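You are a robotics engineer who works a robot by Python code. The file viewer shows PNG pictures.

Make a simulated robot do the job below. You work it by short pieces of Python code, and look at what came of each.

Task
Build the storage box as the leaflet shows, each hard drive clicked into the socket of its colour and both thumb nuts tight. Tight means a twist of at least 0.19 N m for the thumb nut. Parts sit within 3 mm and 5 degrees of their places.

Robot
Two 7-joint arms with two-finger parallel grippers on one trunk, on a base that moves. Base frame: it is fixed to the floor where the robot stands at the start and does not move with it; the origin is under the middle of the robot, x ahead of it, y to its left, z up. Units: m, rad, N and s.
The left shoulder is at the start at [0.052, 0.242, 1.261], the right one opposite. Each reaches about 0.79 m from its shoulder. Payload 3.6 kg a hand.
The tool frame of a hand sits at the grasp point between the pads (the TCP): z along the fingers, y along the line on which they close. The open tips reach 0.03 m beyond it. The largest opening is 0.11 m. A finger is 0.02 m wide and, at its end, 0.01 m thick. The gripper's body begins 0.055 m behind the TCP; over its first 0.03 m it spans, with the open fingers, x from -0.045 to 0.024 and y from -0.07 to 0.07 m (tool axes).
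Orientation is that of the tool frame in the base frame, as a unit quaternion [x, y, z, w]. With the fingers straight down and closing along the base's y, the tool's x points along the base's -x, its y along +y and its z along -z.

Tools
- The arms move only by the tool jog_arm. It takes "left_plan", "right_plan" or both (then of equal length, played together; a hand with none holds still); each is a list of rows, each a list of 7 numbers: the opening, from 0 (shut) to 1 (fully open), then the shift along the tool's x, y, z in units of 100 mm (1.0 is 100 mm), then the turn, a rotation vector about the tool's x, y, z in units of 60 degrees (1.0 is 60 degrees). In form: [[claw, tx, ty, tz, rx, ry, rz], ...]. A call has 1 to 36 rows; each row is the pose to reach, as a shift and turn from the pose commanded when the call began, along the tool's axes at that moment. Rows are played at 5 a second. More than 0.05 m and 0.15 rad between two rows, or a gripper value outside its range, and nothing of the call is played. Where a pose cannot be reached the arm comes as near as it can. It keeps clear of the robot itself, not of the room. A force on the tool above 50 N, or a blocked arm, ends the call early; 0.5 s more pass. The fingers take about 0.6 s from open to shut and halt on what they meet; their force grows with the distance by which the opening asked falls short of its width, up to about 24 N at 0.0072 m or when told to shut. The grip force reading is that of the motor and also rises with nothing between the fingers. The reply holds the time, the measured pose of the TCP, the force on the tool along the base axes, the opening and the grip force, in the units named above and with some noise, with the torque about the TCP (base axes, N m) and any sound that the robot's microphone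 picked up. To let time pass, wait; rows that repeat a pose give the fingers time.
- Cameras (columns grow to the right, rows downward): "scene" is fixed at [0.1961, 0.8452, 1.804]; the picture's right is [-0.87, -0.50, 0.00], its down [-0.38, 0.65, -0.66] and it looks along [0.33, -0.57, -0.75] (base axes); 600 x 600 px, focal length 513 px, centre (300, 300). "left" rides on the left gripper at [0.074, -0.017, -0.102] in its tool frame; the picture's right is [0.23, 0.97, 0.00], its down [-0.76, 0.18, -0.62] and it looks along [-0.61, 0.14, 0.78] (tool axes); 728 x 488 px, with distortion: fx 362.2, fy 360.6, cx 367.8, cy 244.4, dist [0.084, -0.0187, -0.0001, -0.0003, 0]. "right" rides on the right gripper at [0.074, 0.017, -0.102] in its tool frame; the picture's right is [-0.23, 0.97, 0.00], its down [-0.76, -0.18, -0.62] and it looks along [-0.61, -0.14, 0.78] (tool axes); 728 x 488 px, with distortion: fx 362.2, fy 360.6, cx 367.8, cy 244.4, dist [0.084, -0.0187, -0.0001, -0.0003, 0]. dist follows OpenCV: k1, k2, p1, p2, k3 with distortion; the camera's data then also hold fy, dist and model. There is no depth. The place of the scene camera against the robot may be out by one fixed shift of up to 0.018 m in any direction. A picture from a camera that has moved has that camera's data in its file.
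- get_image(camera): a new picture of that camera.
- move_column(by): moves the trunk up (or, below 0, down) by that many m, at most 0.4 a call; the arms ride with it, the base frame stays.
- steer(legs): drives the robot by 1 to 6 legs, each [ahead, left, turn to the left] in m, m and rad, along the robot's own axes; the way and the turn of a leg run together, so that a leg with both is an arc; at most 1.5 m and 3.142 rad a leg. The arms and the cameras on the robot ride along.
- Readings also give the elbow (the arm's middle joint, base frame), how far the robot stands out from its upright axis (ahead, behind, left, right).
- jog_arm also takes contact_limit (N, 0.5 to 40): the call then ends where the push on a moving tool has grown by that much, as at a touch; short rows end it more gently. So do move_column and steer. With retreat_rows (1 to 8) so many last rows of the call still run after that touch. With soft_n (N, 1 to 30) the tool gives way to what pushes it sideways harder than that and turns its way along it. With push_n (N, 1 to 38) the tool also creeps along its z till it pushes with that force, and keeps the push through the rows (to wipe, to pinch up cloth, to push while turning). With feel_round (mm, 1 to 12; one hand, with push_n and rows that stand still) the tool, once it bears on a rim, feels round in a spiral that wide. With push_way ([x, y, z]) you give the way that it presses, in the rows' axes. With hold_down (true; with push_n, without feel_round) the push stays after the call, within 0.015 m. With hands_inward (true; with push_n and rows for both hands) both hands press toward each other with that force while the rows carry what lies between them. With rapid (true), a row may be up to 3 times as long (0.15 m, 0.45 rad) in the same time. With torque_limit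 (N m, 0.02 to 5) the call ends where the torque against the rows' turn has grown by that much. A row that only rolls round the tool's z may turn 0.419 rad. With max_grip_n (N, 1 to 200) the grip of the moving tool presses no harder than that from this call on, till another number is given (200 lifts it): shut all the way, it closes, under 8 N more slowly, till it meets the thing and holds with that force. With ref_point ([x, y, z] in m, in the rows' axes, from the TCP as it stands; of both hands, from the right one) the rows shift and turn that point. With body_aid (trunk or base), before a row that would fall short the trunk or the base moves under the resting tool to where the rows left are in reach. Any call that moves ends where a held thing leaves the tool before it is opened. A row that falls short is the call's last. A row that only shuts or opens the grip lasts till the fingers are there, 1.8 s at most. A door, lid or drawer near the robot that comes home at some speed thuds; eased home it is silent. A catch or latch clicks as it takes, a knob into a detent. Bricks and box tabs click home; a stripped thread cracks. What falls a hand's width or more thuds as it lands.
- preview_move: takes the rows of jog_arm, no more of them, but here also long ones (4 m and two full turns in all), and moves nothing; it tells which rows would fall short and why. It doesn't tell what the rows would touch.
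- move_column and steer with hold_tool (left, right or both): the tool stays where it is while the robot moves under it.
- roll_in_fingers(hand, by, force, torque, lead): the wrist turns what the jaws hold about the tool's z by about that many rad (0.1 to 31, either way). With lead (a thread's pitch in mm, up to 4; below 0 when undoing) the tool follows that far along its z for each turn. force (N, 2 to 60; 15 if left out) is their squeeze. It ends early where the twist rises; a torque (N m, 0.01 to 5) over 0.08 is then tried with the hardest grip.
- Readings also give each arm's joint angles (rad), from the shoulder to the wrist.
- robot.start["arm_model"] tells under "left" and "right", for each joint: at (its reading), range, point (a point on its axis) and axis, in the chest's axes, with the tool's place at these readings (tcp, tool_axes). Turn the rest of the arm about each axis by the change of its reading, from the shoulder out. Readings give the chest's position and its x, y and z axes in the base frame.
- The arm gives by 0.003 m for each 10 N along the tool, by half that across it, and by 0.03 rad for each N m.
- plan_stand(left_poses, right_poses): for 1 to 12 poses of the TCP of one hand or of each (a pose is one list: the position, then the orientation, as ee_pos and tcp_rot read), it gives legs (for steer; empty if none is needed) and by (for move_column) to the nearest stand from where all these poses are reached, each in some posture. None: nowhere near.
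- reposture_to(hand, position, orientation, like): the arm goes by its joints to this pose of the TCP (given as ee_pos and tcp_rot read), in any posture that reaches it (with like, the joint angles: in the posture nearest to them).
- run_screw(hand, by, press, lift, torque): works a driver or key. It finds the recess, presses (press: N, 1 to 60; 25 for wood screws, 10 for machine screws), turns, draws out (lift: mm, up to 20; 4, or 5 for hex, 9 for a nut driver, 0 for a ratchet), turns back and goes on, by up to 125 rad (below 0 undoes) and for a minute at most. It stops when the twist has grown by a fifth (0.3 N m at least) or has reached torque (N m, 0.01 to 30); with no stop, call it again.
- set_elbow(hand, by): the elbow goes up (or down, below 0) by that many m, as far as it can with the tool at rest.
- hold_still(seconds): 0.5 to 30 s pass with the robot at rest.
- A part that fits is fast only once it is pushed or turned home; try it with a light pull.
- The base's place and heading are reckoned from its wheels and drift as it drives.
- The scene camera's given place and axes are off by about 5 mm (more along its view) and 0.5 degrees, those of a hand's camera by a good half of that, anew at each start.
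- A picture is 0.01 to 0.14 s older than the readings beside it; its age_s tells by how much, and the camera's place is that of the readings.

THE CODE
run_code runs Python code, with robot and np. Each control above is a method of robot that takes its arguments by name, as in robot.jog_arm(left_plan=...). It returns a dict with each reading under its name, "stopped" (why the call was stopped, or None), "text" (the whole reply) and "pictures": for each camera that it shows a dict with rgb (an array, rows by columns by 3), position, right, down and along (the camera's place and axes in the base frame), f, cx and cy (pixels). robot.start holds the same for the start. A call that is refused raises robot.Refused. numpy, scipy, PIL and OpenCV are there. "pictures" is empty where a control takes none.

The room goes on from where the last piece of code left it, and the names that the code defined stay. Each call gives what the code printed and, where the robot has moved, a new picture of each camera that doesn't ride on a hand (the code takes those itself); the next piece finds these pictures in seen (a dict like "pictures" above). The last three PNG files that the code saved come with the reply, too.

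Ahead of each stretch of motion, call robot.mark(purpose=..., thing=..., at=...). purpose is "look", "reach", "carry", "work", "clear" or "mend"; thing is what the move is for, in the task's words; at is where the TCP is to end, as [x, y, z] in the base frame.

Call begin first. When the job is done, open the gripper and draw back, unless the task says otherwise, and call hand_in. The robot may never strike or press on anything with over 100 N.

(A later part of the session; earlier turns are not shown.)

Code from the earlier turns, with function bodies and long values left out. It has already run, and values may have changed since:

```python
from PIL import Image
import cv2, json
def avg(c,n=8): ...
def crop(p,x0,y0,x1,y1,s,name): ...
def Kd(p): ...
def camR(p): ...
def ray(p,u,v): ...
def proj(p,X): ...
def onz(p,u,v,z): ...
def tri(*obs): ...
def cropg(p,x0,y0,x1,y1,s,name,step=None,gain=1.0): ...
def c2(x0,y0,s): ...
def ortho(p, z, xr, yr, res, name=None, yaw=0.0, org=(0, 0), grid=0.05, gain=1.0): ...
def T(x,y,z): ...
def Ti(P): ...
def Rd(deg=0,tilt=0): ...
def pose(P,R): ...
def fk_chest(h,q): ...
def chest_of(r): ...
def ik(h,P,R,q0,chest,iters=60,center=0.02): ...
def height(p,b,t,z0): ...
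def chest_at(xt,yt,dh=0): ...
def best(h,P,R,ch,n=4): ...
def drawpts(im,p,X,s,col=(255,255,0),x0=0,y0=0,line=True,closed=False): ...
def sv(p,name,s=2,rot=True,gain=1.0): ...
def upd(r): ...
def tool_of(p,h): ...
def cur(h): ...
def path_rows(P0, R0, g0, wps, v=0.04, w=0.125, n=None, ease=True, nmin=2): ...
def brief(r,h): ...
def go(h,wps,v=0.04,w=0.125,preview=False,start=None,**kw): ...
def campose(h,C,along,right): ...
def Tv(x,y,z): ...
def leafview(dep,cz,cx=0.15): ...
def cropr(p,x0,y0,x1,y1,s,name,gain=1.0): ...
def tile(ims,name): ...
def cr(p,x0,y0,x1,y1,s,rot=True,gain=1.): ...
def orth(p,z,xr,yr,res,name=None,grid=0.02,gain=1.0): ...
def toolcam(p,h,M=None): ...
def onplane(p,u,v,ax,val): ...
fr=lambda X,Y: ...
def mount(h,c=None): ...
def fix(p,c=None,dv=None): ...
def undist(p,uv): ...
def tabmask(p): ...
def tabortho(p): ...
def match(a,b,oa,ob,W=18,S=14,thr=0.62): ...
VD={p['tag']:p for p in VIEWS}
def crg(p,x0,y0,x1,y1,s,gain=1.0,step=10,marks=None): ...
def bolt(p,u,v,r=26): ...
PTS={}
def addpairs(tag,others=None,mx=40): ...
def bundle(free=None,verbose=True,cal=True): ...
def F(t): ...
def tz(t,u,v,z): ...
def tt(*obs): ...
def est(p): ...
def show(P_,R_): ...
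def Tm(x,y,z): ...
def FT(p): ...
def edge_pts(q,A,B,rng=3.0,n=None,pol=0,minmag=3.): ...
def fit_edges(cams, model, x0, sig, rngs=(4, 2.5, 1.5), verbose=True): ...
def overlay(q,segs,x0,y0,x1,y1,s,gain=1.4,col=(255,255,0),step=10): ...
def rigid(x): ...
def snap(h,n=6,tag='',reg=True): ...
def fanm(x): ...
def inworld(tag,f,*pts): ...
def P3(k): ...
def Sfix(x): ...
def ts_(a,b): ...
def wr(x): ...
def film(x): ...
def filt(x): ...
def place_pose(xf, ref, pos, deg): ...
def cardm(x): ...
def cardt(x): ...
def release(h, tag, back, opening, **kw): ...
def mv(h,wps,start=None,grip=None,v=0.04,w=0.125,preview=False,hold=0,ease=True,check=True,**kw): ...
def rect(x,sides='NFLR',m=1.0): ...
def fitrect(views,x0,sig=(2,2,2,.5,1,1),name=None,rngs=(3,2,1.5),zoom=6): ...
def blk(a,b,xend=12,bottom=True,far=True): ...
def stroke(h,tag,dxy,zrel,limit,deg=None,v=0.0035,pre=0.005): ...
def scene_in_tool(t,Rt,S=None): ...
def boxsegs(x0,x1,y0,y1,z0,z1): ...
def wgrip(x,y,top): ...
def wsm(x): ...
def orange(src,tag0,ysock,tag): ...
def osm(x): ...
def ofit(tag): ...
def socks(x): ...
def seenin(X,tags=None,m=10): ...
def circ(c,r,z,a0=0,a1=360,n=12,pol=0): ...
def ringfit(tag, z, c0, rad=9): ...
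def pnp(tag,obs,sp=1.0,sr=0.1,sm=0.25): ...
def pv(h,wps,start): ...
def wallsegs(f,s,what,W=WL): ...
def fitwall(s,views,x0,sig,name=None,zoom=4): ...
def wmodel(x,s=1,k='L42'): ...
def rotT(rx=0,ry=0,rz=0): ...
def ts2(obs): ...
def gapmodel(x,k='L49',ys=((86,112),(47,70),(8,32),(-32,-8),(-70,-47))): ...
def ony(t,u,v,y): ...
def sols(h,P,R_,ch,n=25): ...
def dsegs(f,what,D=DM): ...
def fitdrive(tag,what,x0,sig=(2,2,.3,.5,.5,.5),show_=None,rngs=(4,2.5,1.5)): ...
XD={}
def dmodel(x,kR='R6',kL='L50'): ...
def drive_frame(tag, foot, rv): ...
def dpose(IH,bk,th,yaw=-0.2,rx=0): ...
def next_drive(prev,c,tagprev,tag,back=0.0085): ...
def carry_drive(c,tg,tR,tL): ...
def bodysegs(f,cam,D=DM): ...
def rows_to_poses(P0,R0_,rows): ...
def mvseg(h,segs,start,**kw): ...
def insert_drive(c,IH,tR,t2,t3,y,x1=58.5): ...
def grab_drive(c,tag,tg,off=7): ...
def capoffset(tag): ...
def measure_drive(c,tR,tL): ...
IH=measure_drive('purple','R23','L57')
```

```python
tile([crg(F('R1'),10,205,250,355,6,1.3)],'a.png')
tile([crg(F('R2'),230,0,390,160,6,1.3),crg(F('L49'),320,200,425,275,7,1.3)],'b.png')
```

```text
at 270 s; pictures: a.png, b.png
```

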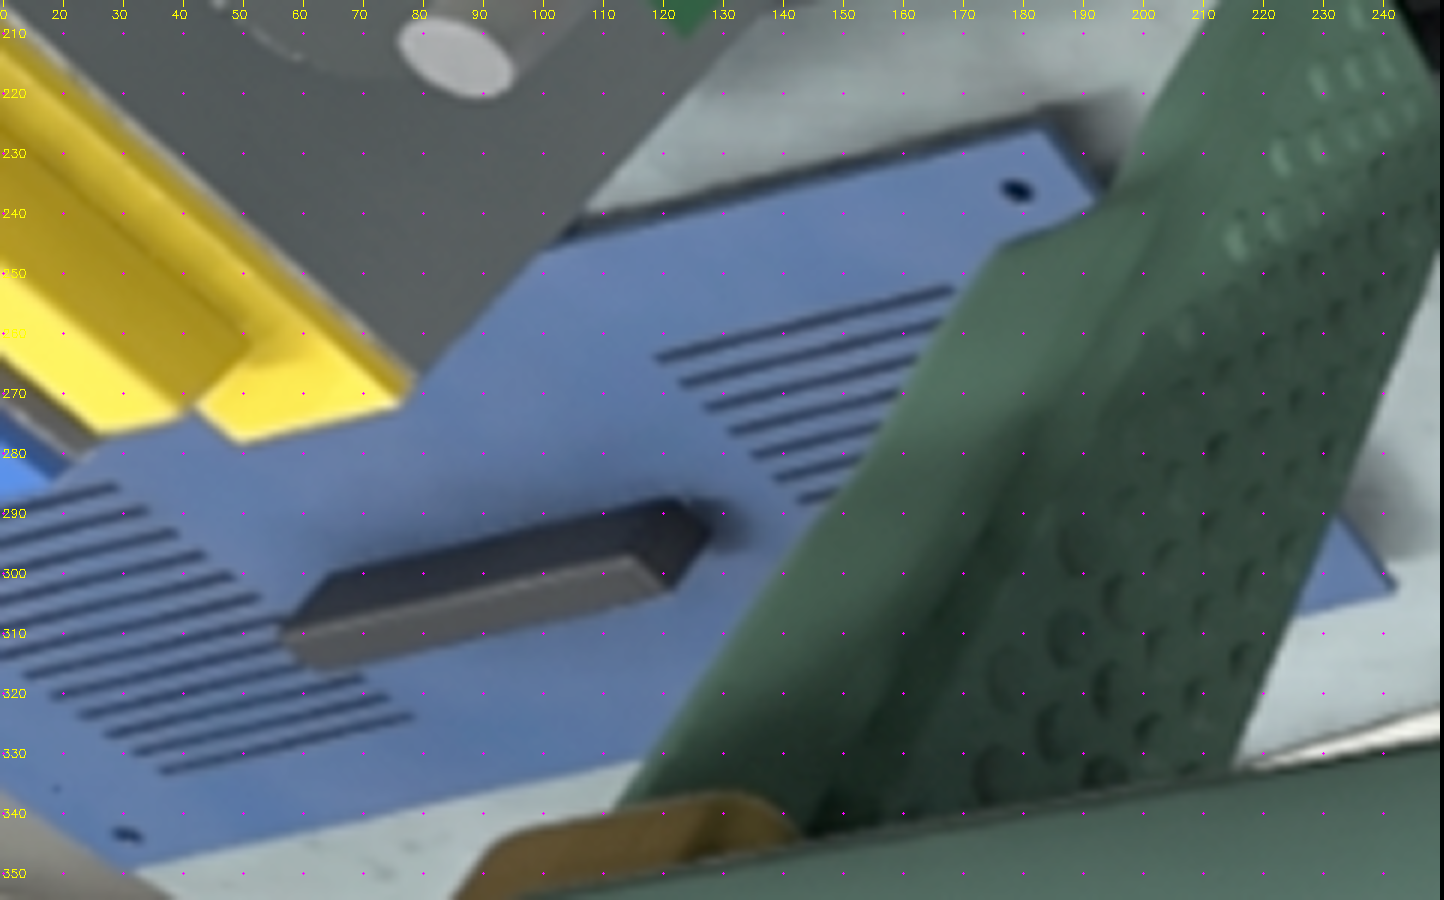

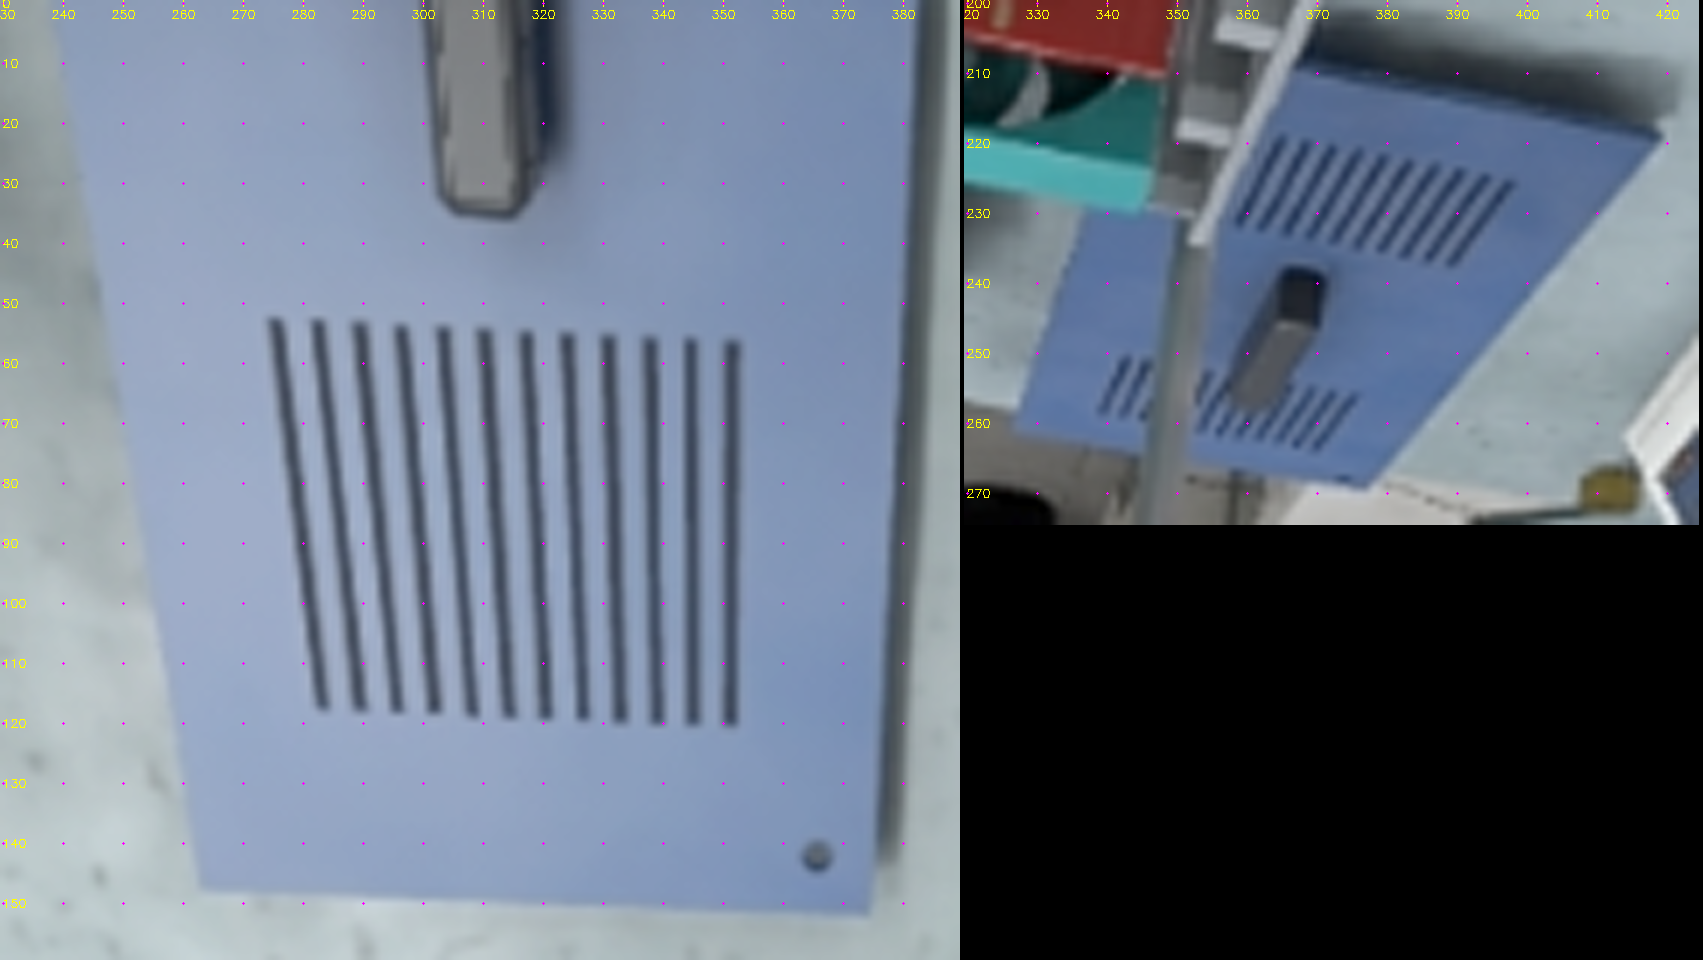

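```python
PTS['lidBRh']={'R1':(30.7,343.5),'R2':(365.6,142.2)}
PTS['lidv1']={'R1':(29,285.5),'R2':(275.2,52.5)}
PTS['lidv2']={'R1':(78.5,323.7),'R2':(351.6,56),'L49':(375.7,255.6)}
PTS['lidv3']={'R1':(35.8,333.3),'R2':(351.2,120.5),'L49':(369.8,264)}
PTS['lidBL']={'R1':(242.2,302.5),'L49':(419.3,219.3)}
bundle(free=['R2','R3'],cal=False)
for k in ['lidBRh','lidv1','lidv2','lidv3','lidBL']: print(k,tt(*[(t,*uv) for t,uv in PTS[k].items()]))
print('handle',tt(('R1',56,310),('R2',304,34.5)),tt(('R1',114.5,297.5),('L49',364.5,245)),tt(('R1',121,303),('L49',370.3,246.3)))
z=.8795
print([tz('R1',*uv,z) for uv in [(179,236.3),(183.3,225.7),(242.2,302.5),(30.7,343.5)]],[tz('R2',*uv,z) for uv in [(365.6,142.2),(374.5,152),(263,147.7)]])
print('nuts',tz('R2',727-558/2,487-697/2,.874),tz('R2',727-414/2,487-681/2,.874))
```

```text
R2 [-0.14  0.9  -1.53  0.06  0.08  0.27] sd [0.38 0.36 0.34 0.06 0.05 0.03]
  R3 [0.88 0.09 0.17 0.05 0.01 0.  ] sd [0.2  0.23 0.1  0.05 0.05 0.02]
{'dv': 1.34}
lidBRh (array([ 190.4, -570.7,  879.4]), [0.0, 0.0])
lidv1 (array([  89.5, -473.9,  880.3]), [0.5, 0.5])
lidv2 (array([ 172.2, -473.7,  879.2]), [0.7, 0.5, 0.7])
lidv3 (array([ 172.2, -543.6,  879.8]), [0.4, 0.3, 0.4])
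lidBL (array([ 203. , -234.3,  878. ]), [0.3, 0.3])
handle (array([ 124.7, -452.6,  898.7]), [0.6, 0.6]) (array([ 124.8, -365.2,  899.5]), [1.0, 1.0]) (array([ 137.6, -366.3,  898.9]), [0.1, 0.1])
[array([  71.7, -247.1,  879.5]), array([  59.2, -233. ,  879.5]), array([ 201.1, -232.8,  879.5]), array([ 190.3, -570.4,  879.5])] [array([ 190.5, -570.6,  879.5]), array([ 202.5, -583.3,  879.5]), array([  59. , -583.8,  879.5])]
nuts [ 296.  -564.4  874. ] [ 390.2 -572.8  874. ]
at 270 s; pictures: none, as the robot has not moved
```

```python
st=est('R25'); Rl=Rd(-90.1)
wp=[(Tm(18.7,-59.6,1088),st[1],0.22),(Tm(40,-130,1112),Rd(-160),0.24),(Tm(105,-310,1060),Rd(-110),0.26),(Tm(131,-408.7,960),Rl,0.26)]
mv('right',wp+[(Tm(131,-408.7,911),Rl,0.26)],start=st,preview=True)
pv('right',wp+[(Tm(131,-408.7,911),Rl),(Tm(131,-408.7,1000),Rl),(Tm(120,-380,1110),Rl),(Tm(12,0,1110),Rl),(Tm(12,0,1072),Rl)],st)
# stands for the nuts
def tp(x,y,z,R_): return pose(Tm(x,y,z),R_)
for deg in (-90,-135,-180,-45):
    ps=[tp(296,-564,895,Rd(deg)),tp(390,-573,895,Rd(deg))]
    print(deg,robot.plan_stand(right_poses=ps)['text'])
    print(deg,'+studs',robot.plan_stand(right_poses=ps+[tp(71.7,-160.7,1075,Rd(deg)),tp(-47.7,163,1075,Rd(deg))])['text'])
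```

```text
17 every row is in reach
every row is in reach
-90 legs: [[0.075, -0.3, 0.0], [0.0, 0.0, 1.047]]
by: -0.2
-90 +studs legs: [[0.075, -0.15, 0.0], [0.0, 0.0, 0.524]]
by: -0.2
-135 legs: [[0.075, -0.3, 0.0], [0.0, 0.0, 1.047]]
by: -0.2
-135 +studs legs: [[0.075, -0.15, 0.0], [0.0, 0.0, 0.524]]
by: -0.2
-180 legs: [[0.075, -0.3, 0.0], [0.0, 0.0, 1.047]]
by: -0.2
-180 +studs legs: [[0.075, -0.15, 0.0], [0.0, 0.0, 0.524]]
by: -0.2
-45 legs: [[0.075, -0.3, 0.0], [0.0, 0.0, 1.047]]
by: -0.2
-45 +studs legs: [[0.075, -0.15, 0.0], [0.0, 0.0, 0.524]]
by: -0.2
at 270 s; pictures: scene
```

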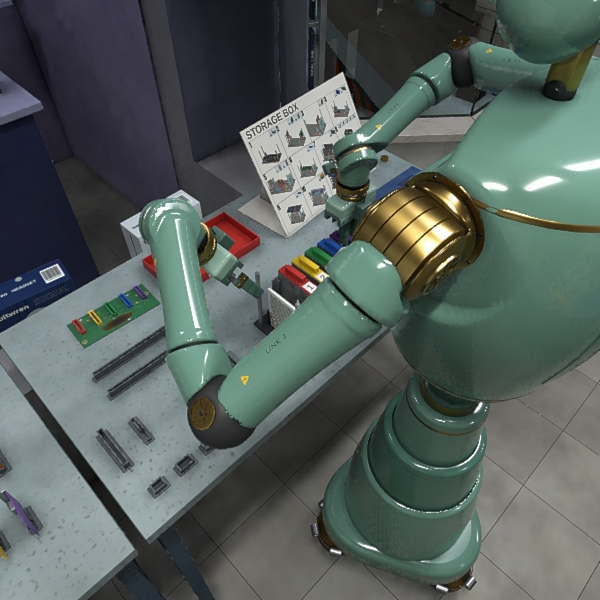

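```python
robot.mark(purpose='clear',thing='purple hard drive',at=[float(v) for v in Tm(18.7,-59.6,1088)])
st=release('right','R25',0.0065,0.22)
robot.mark(purpose='reach',thing='lid',at=[float(v) for v in Tm(131,-408.7,911.6)])
wp=[(Tm(18.7,-59.6,1088),st[1],0.22),(Tm(40,-130,1112),Rd(-160),0.24),(Tm(105,-310,1060),Rd(-110),0.26),(Tm(131,-408.7,952),Rl,0.26)]
r=mv('right',wp,start=st)
p=snap('right',tag='R26'); print(addpairs('R26')); p=snap('left',tag='L58'); addpairs('L58'); bundle(free=['R26','L58'],cal=False); print(show(*est('R26')))
sv(VD['R26'],'a.png',2,rot=False,gain=1.2); sv(VD['L58'],'b.png',2,rot=True,gain=1.2)
```

```text
t=270.7 right T=[  18.9647  -60.4668 1048.9   ] ypr=[179.8  -0.4  -0.1] F=[-0.4, -0.6, 0.3] M=[-0.04, 0.02, -0.01] w=0.024 gf=0.1 q=[1.442, 0.283, -1.939, 1.782, -2.215, 1.428, 1.112] stopped=None
   >> right joints allow a turn about the tool's z of: [2.269, -4.363]
t=274.4 right T=[ 132.4889 -408.8629  951.5   ] ypr=[-90.3   0.1  -0.1] F=[0.4, -0.2, 0.0] M=[0.0, 0.02, 0.01] w=0.028 gf=0.1 q=[1.314, 0.698, -2.098, 1.035, -1.646, 1.002, -1.562] stopped=None
   >> right joints allow a turn about the tool's z of: [4.538, -1.396]
{'R2': 15}
  R26 [-1.    1.62 -1.08  0.04  0.04  0.01] sd [0.26 0.43 0.49 0.08 0.08 0.07]
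  L58 [ 0.09  0.08 -0.23  0.    0.02  0.11] sd [0.15 0.08 0.16 0.01 0.02 0.01]
{'dv': 1.01}
(array([ 132.  , -410.22,  950.82]), array([-90.16,  -0.12,  -0.07]))
at 274 s; pictures: scene, a.png, b.png
```

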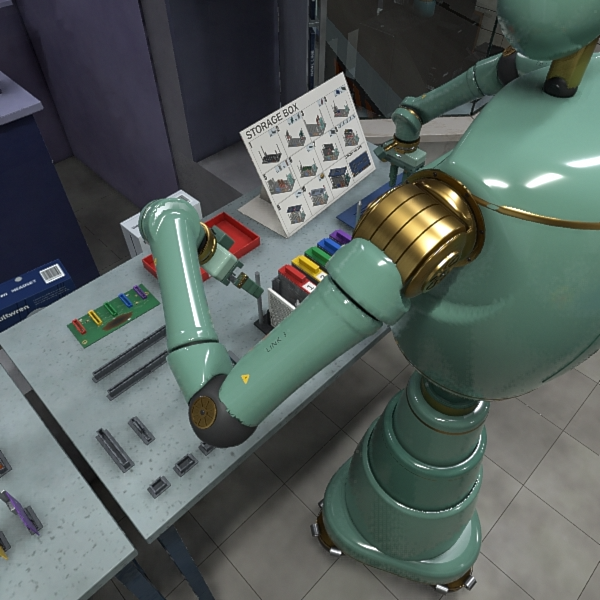

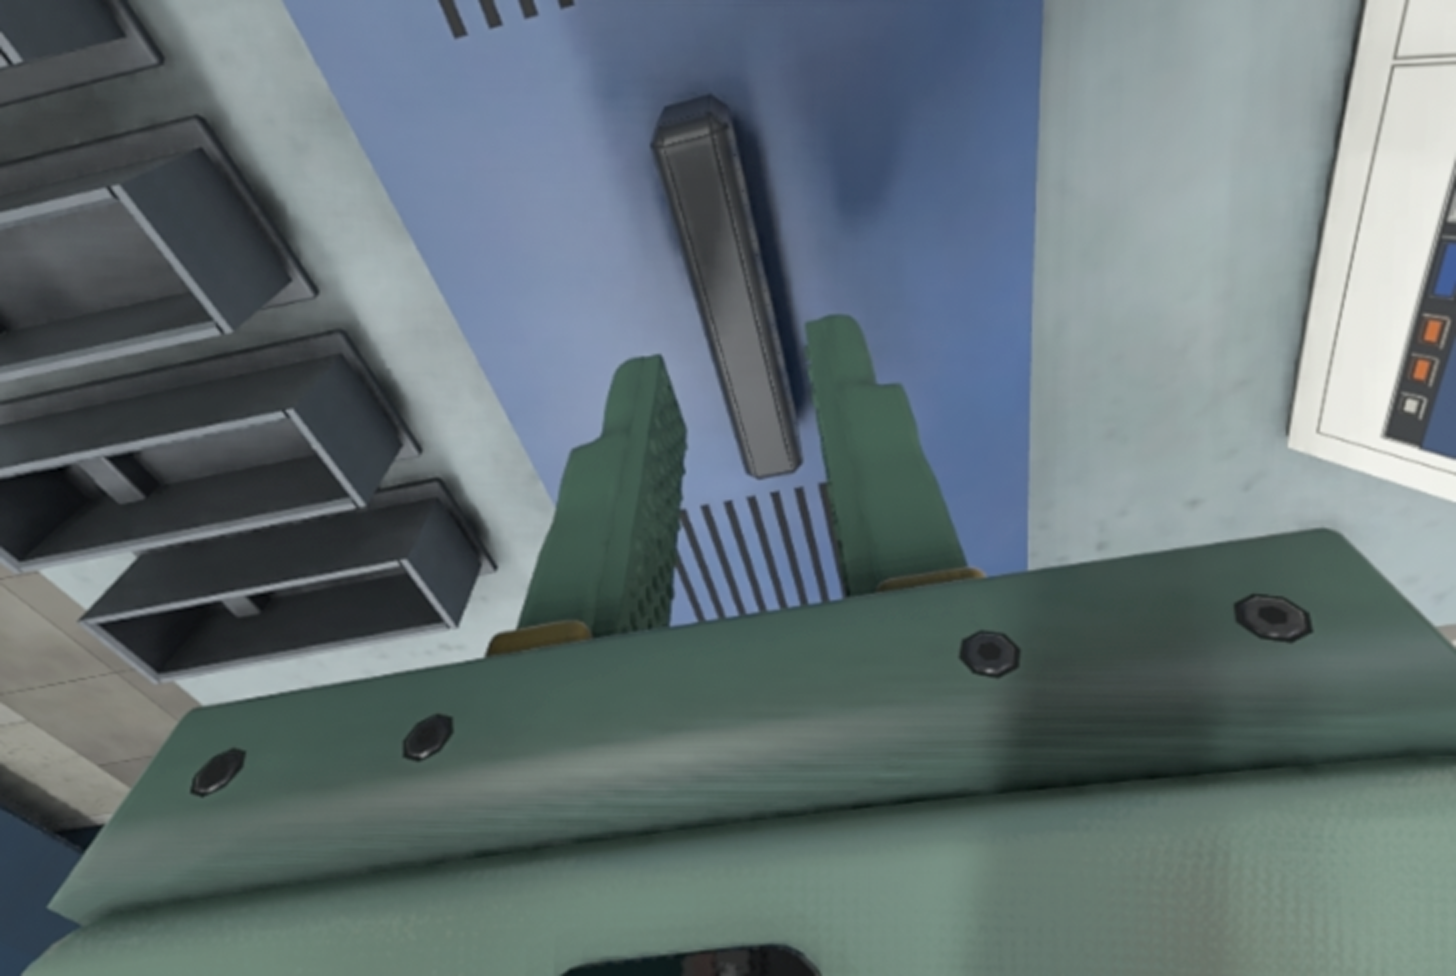

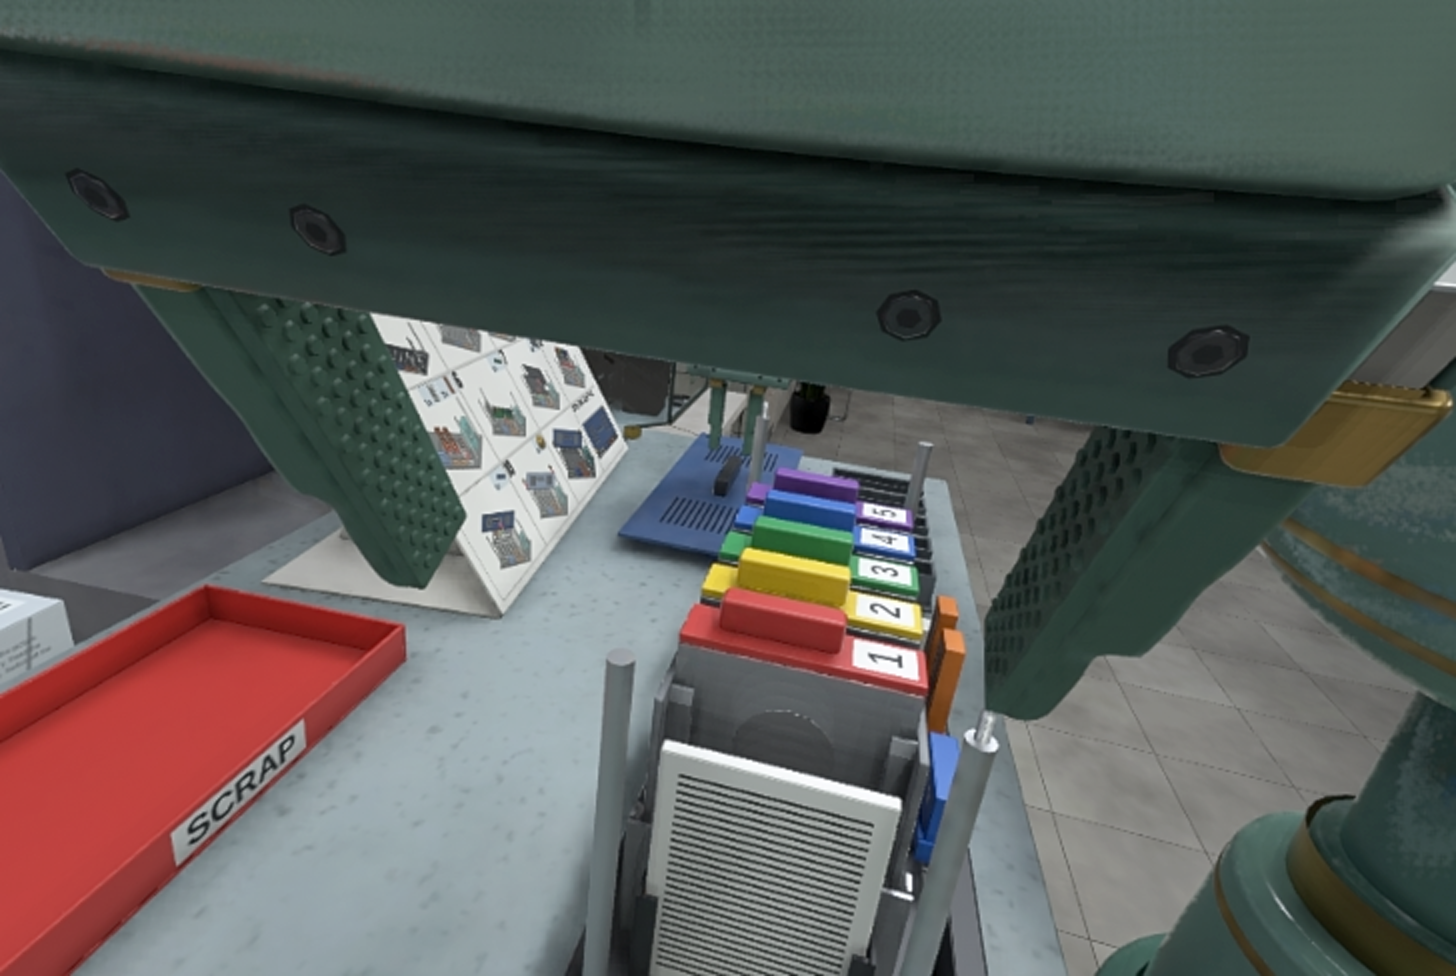

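```python
LM=dict(a=71.7,b=175.2,v0=65,v1=135,vp=7.52,vw=1.2,hx=59.6,hy=161.6)
def lidsegs(f,what,D=None):
    D=D or LM; a,b,v0,v1,vp,vw=[D[k] for k in ('a','b','v0','v1','vp','vw')]; S=[]
    for w_ in what:
        if w_[0]=='x': S.append((f(w_[1]*a,w_[2],0),f(w_[1]*a,w_[3],0)))
        elif w_[0]=='y': S.append((f(w_[2],w_[1]*b,0),f(w_[3],w_[1]*b,0)))
        elif w_[0]=='vs':  # slot sides: sign, slot idx list, y range
            for i in w_[2]:
                for e in (-vw,vw): S.append((f((i-5.5)*vp+e,w_[1]*w_[3],0),f((i-5.5)*vp+e,w_[1]*w_[4],0)))
    return S
print([tz('R26',*uv,.8795) for uv in [(230,19),(248,14.3),(266,9),(284,3.5),(352,252),(364,250),(376,247.5),(388,245),(400,243),(412,241.3),(143,0),(274,248),(521,0),(514,270)]])
tile([crg(F('R26'),205,0,305,40,8,1.3,5),crg(F('R26'),335,230,425,270,8,1.3,5)],'a.png')
for t in ('R2','R1','L58'):
    pass
print('R2 vents',[tz('R2',*uv,.8795) for uv in [(275.2,52.5),(351.6,56),(351.2,120.5),(283.2,118)]])
print('R1 vents',[tz('R1',*uv,.8795) for uv in [(29,285.5),(78.5,323.7),(35.8,333.3),(118.5,264),(168.3,252.5)]])
```

```text
[array([  89.6, -345.3,  879.5]), array([  97.3, -345.4,  879.5]), array([ 104.9, -345.3,  879.5]), array([ 112.5, -345.2,  879.5]), array([ 105.3, -474.8,  879.5]), array([ 113. , -474.9,  879.5]), array([ 120.7, -474.7,  879.5]), array([ 128.3, -474.5,  879.5]), array([ 135.8, -474.6,  879.5]), array([ 143.1, -475. ,  879.5]), array([  60.2, -333. ,  879.5]), array([  59.4, -460.4,  879.5]), array([ 202.5, -366. ,  879.5]), array([ 203.2, -513.9,  879.5])]
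R2 vents [array([  88.9, -474.4,  879.5]), array([ 171.8, -473.7,  879.5]), array([ 171.9, -543.7,  879.5]), array([  89.1, -544.5,  879.5])]
R1 vents [array([  90.3, -474.6,  879.5]), array([ 172.8, -474.3,  879.5]), array([ 172.9, -544.8,  879.5]), array([  90. , -344.2,  879.5]), array([  90.6, -274.6,  879.5])]
at 274 s; pictures: a.png
```

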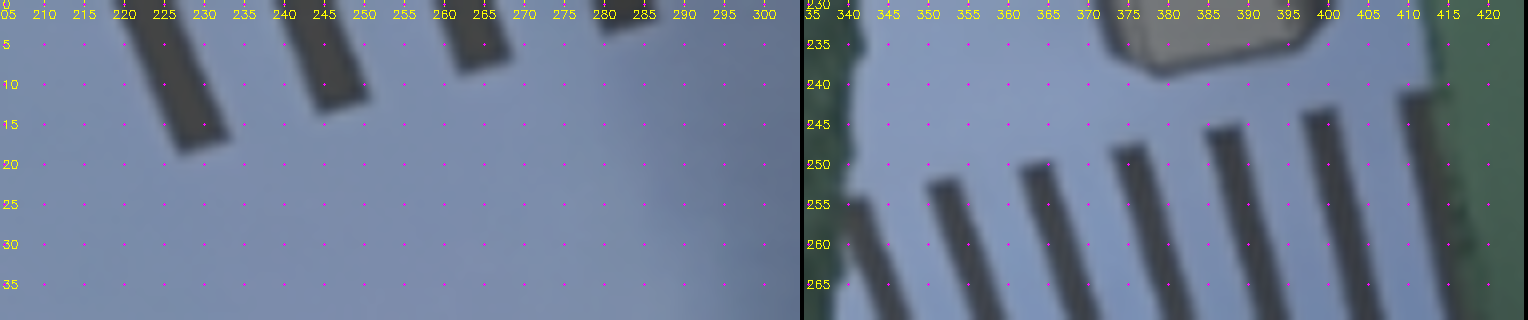

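```python
Rl=Rd(-90.05)
r=mv('right',[(Tm(131.3,-409.8,930),Rl,0.26),(Tm(131.3,-409.8,912.3),Rl,0.26)],start=est('R26'),v=0.012,contact_limit=6)
assert not r['stopped']
r=mv('right',[],grip=0.0)
p=snap('right',tag='R26g'); print(addpairs('R26g')); bundle(free=['R26g'],cal=False); print(show(*est('R26g')))
sv(p,'a.png',2,rot=False,gain=1.2)
```

```text
t=276.3 right T=[ 132.17   -406.4653  912.3   ] ypr=[-90.4   0.1  -0.1] F=[0.3, -0.3, -0.2] M=[0.0, -0.02, 0.03] w=0.028 gf=0.0 q=[1.199, 0.62, -2.056, 0.869, -1.595, 0.96, -1.628] stopped=None
   >> right joints allow a turn about the tool's z of: [4.538, -1.396]
t=276.9 right T=[ 131.1505 -408.4903  912.3   ] ypr=[-90.3   0.4   0.2] F=[-0.4, -0.9, 0.6] M=[0.06, 0.0, -0.03] w=0.0159 gf=24.1 q=[1.197, 0.625, -2.053, 0.873, -1.592, 0.953, -1.632] stopped=None
   >> right joints allow a turn about the tool's z of: [4.538, -1.396]
{'R2': 7, 'R26': 13}
  R26g [-0.35  0.72 -0.99  0.01  0.03  0.05] sd [0.21 0.35 0.41 0.08 0.08 0.07]
{'dv': 0.8}
(array([ 130.41, -408.63,  912.28]), array([-90.26,   0.22,   0.14]))
at 277 s; pictures: scene, a.png
```

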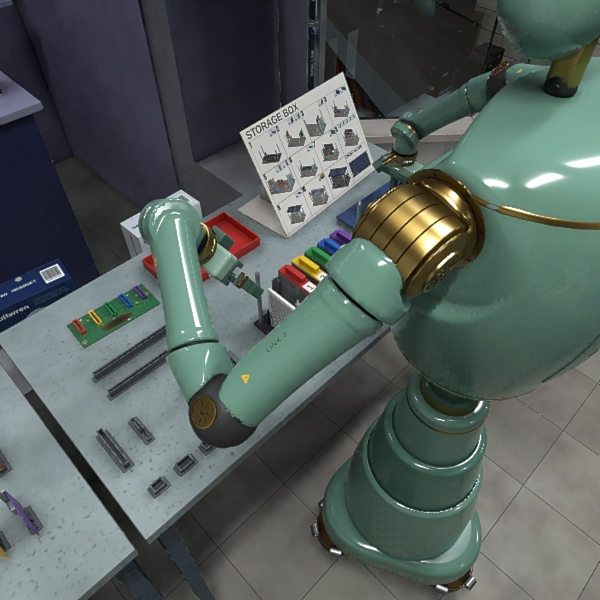

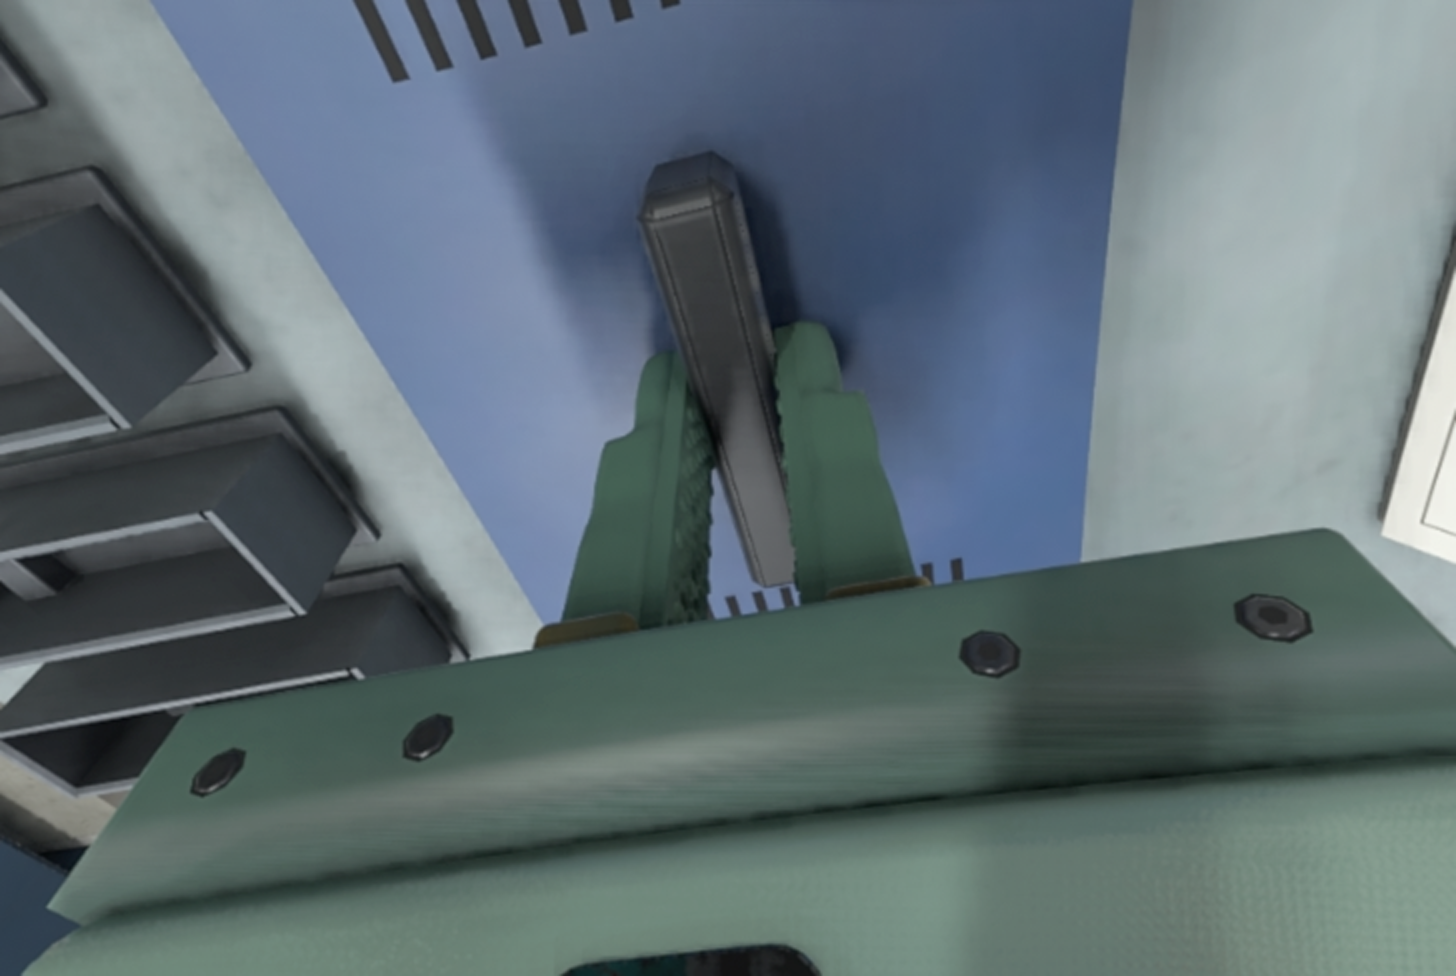

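```python
robot.mark(purpose='carry',thing='lid',at=[float(v) for v in Tm(11.6,2,1074.5)])
Rg=est('R26g')[1]
r=mv('right',[(Tm(130.4,-408.6,950),Rg,0),(Tm(128,-408,1085),Rg,0),(Tm(112,-370,1122),Rg,0),(Tm(22,-40,1124),Rg,0),(Tm(11.6,2,1116),Rg,0),(Tm(11.6,2,1103),Rg,0)],start=est('R26g'),v=0.033)
p=snap('right',tag='R27'); print(addpairs('R27')); p=snap('left',tag='L59'); addpairs('L59'); bundle(free=['R27','L59'],cal=False); print(show(*est('R27')))
sv(VD['R27'],'a.png',2,rot=False,gain=1.2); sv(VD['L59'],'b.png',2,rot=True,gain=1.2)
```

```text
t=281.6 right T=[  11.317    2.969 1101.7  ] ypr=[-90.2   0.4   0.2] F=[0.9, -0.5, -2.9] M=[0.01, 0.01, 0.02] w=0.0159 gf=24.0 q=[1.606, 0.098, -1.946, 1.759, -2.04, 1.417, -0.351] stopped=None
   >> right joints allow a turn about the tool's z of: [3.84, -2.793]
{'R1': 40, 'L2': 13, 'L0': 6, 'L8': 29, 'L18': 4, 'L29': 18, 'L30': 5, 'L32': 24, 'L33': 7, 'L42': 40, 'L43': 40, 'L44': 32, 'L47': 36, 'L48': 35, 'L49': 40, 'L50': 40, 'L51': 40, 'L52': 40, 'L53': 40, 'L54': 40, 'L55': 40, 'L56': 40, 'L57': 40, 'L58': 40}
  R27 [-1.09  1.01 -0.19  0.19  0.06 -0.06] sd [0.25 0.2  0.3  0.04 0.05 0.03]
  L59 [-0.2   0.16 -1.15  0.07 -0.    0.08] sd [0.19 0.1  0.18 0.01 0.03 0.01]
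{'dv': 1.15}
(array([   9.19,    2.18, 1102.47]), array([-90.25,   0.3 ,   0.13]))
at 282 s; pictures: scene, a.png, b.png
```

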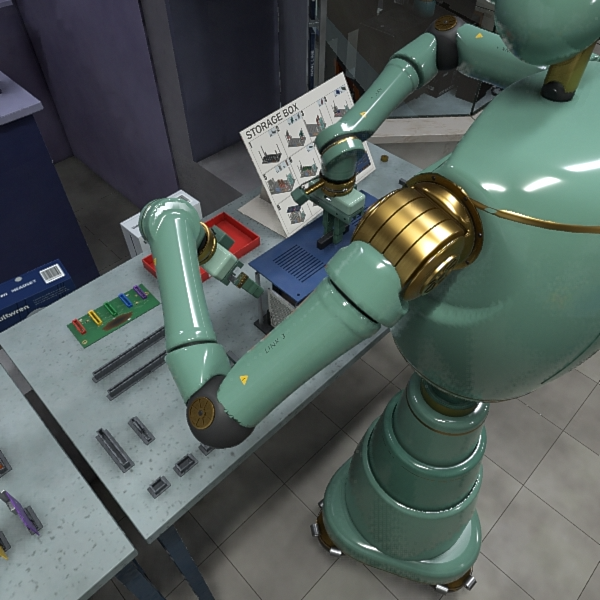

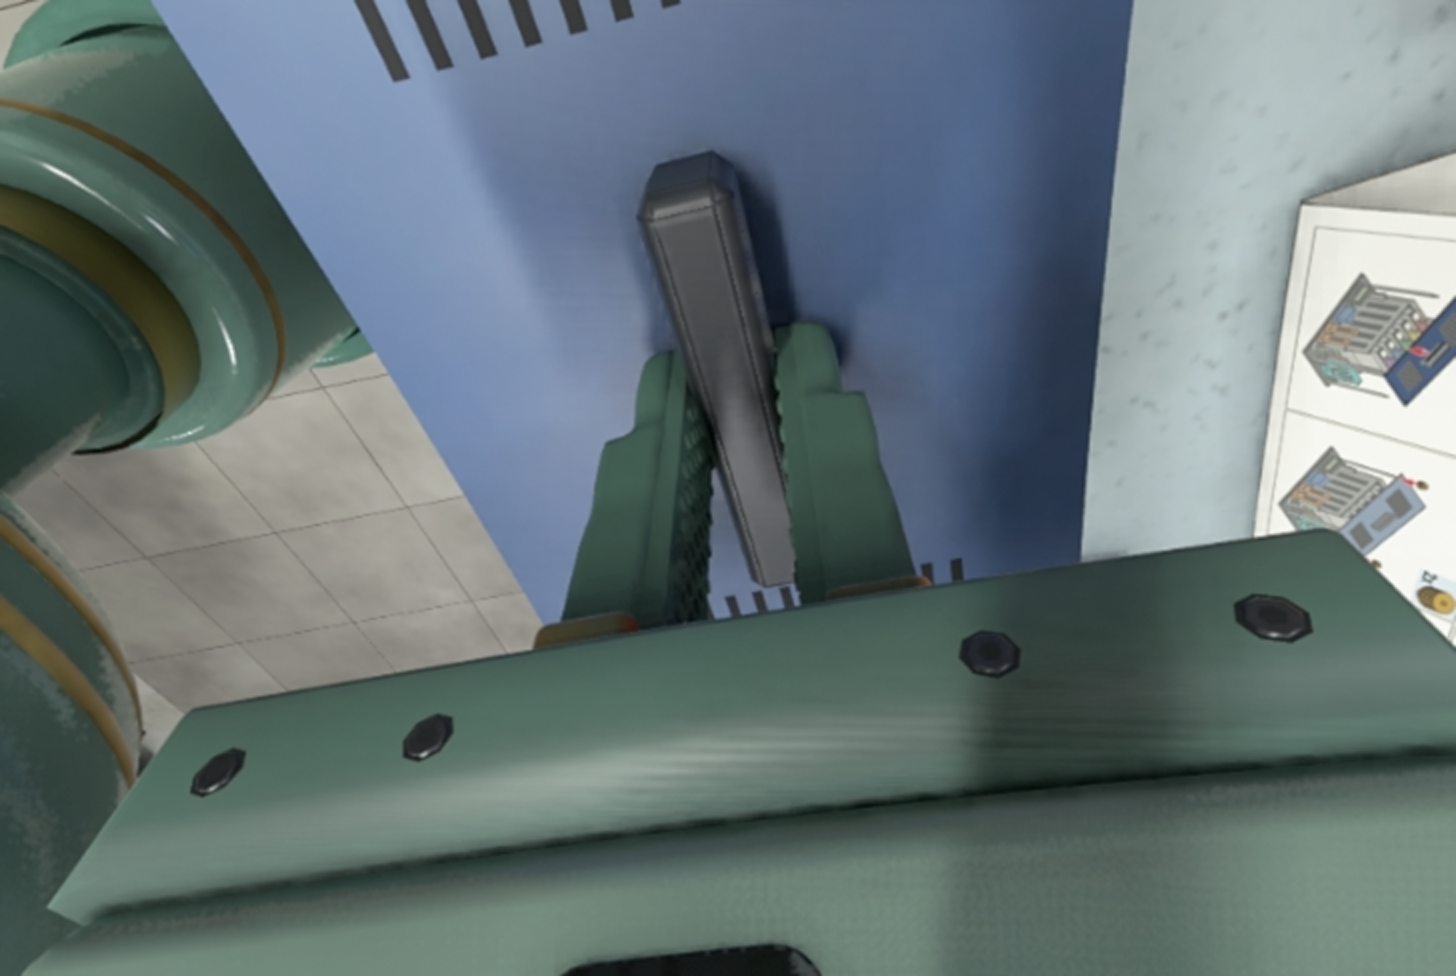

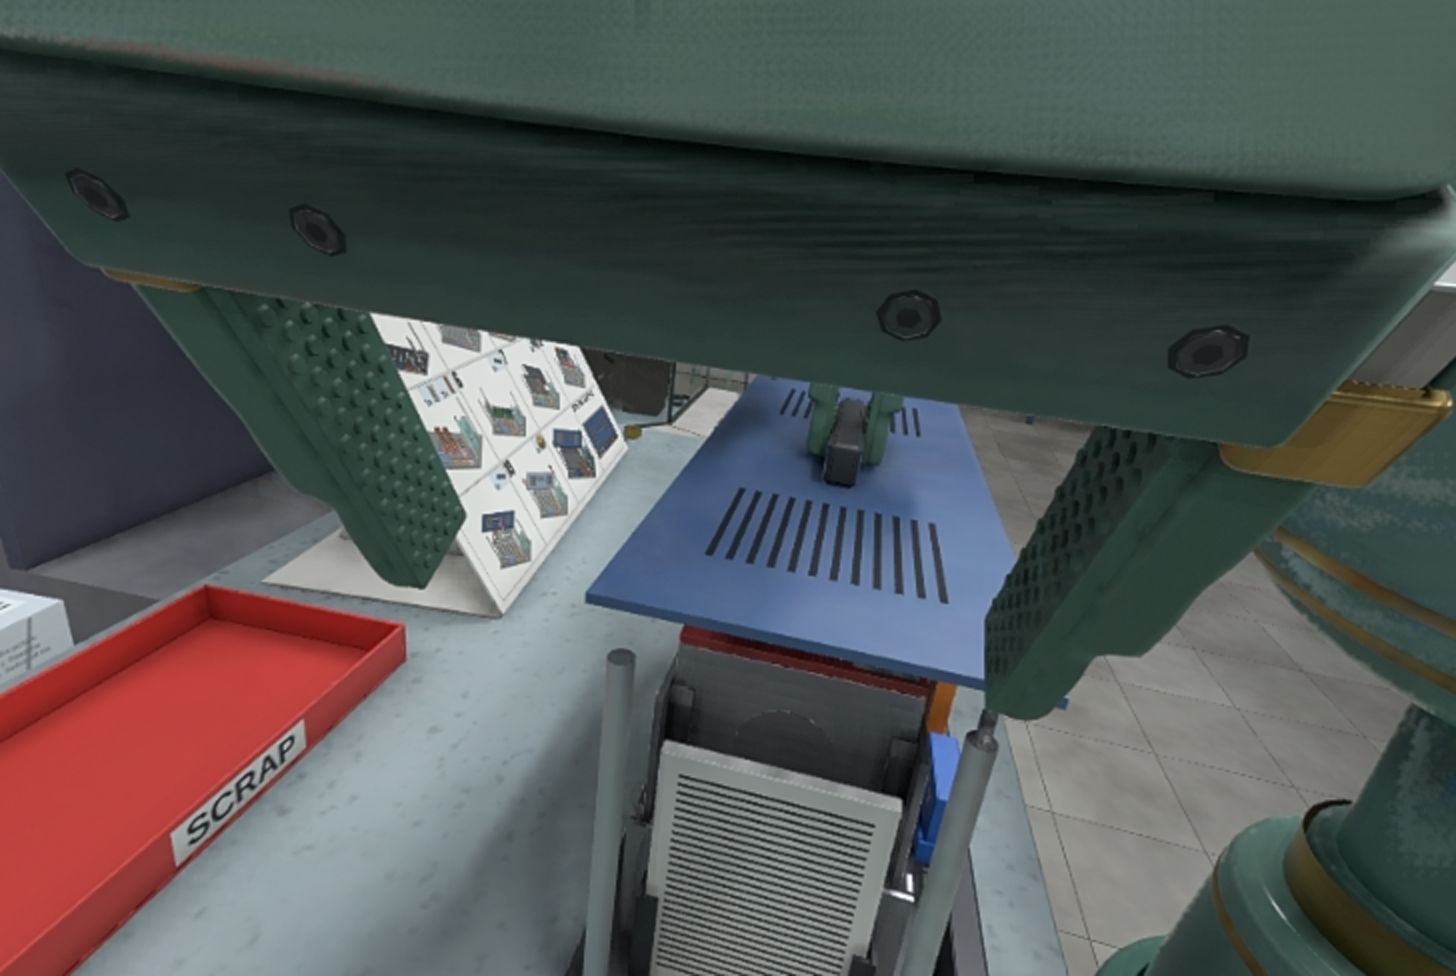

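```python
def crops(X,tags,half=16,s=9,name='a.png',gain=1.2,per=6):
    ims=[]
    for t in tags:
        q=F(t); u,v=proj(q,np.array([Tm(*X)]))[0]; x0=int(np.clip(u-half,0,728-2*half)); y0=int(np.clip(v-half,0,488-2*half))
        c=crg(q,x0,y0,x0+2*half,y0+2*half,s,gain,5); drawpts(c,q,np.array([Tm(*X)]),s,(255,0,0),x0,y0,line=False); cv2.putText(c,t,(5,c.shape[0]-8),0,.6,(0,255,0),2); ims.append(np.pad(c,((0,3),(0,3),(0,0))))
    while len(ims)%per: ims.append(np.zeros_like(ims[0]))
    Image.fromarray(np.vstack([np.hstack(ims[i:i+per]) for i in range(0,len(ims),per)])).save(name)
a=seenin((71.7,-160.7,1052)); print([(t,d) for t,uv,d in a])
b=seenin((-47.7,163.2,1052)); print([(t,d) for t,uv,d in b])
def vis(a): return [t for t,uv,d in a if uv[1]<300]
crops((71.7,-160.7,1052),[t for t in vis(a) if t not in ('L50','L51','L52','L53','L54','L55','L56','L57')][:12],name='a.png')
crops((-47.7,163.2,1052),[t for t in vis(b) if t not in ('L50','L51','L52','L53','L54','L55','L56','L57')][:12],name='b.png')
```

```text
[('R1', 0.301), ('L2', 0.286), ('L4', 0.126), ('R0', 0.382), ('L15', 0.358), ('L42', 0.269), ('L43', 0.256), ('L47', 0.257), ('L49', 0.544), ('R4', 0.092), ('R4g', 0.092), ('L50', 0.543), ('L51', 0.543), ('L52', 0.543), ('L53', 0.542), ('L54', 0.543), ('R12', 0.072), ('R14g', 0.102), ('L55', 0.543), ('L56', 0.543), ('L57', 0.543), ('L58', 0.543), ('R27', 0.257), ('L59', 0.542)]
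[('R1', 0.174), ('L4', 0.101), ('L0', 0.333), ('R0', 0.315), ('L8', 0.094), ('L9', 0.045), ('L15', 0.169), ('L36', 0.052), ('L49', 0.228), ('R6', 0.283), ('L50', 0.228), ('R7', 0.27), ('L51', 0.228), ('R8', 0.186), ('L52', 0.228), ('R9', 0.179), ('L53', 0.228), ('R11', 0.286), ('L54', 0.228), ('R12', 0.192), ('R13', 0.186), ('R15', 0.289), ('L55', 0.228), ('R16', 0.2), ('R17', 0.193), ('R19', 0.296), ('L56', 0.228), ('R20', 0.203), ('R21', 0.194), ('R23', 0.302), ('L57', 0.228), ('L58', 0.228), ('L59', 0.228)]
at 282 s; pictures: a.png, b.png
```

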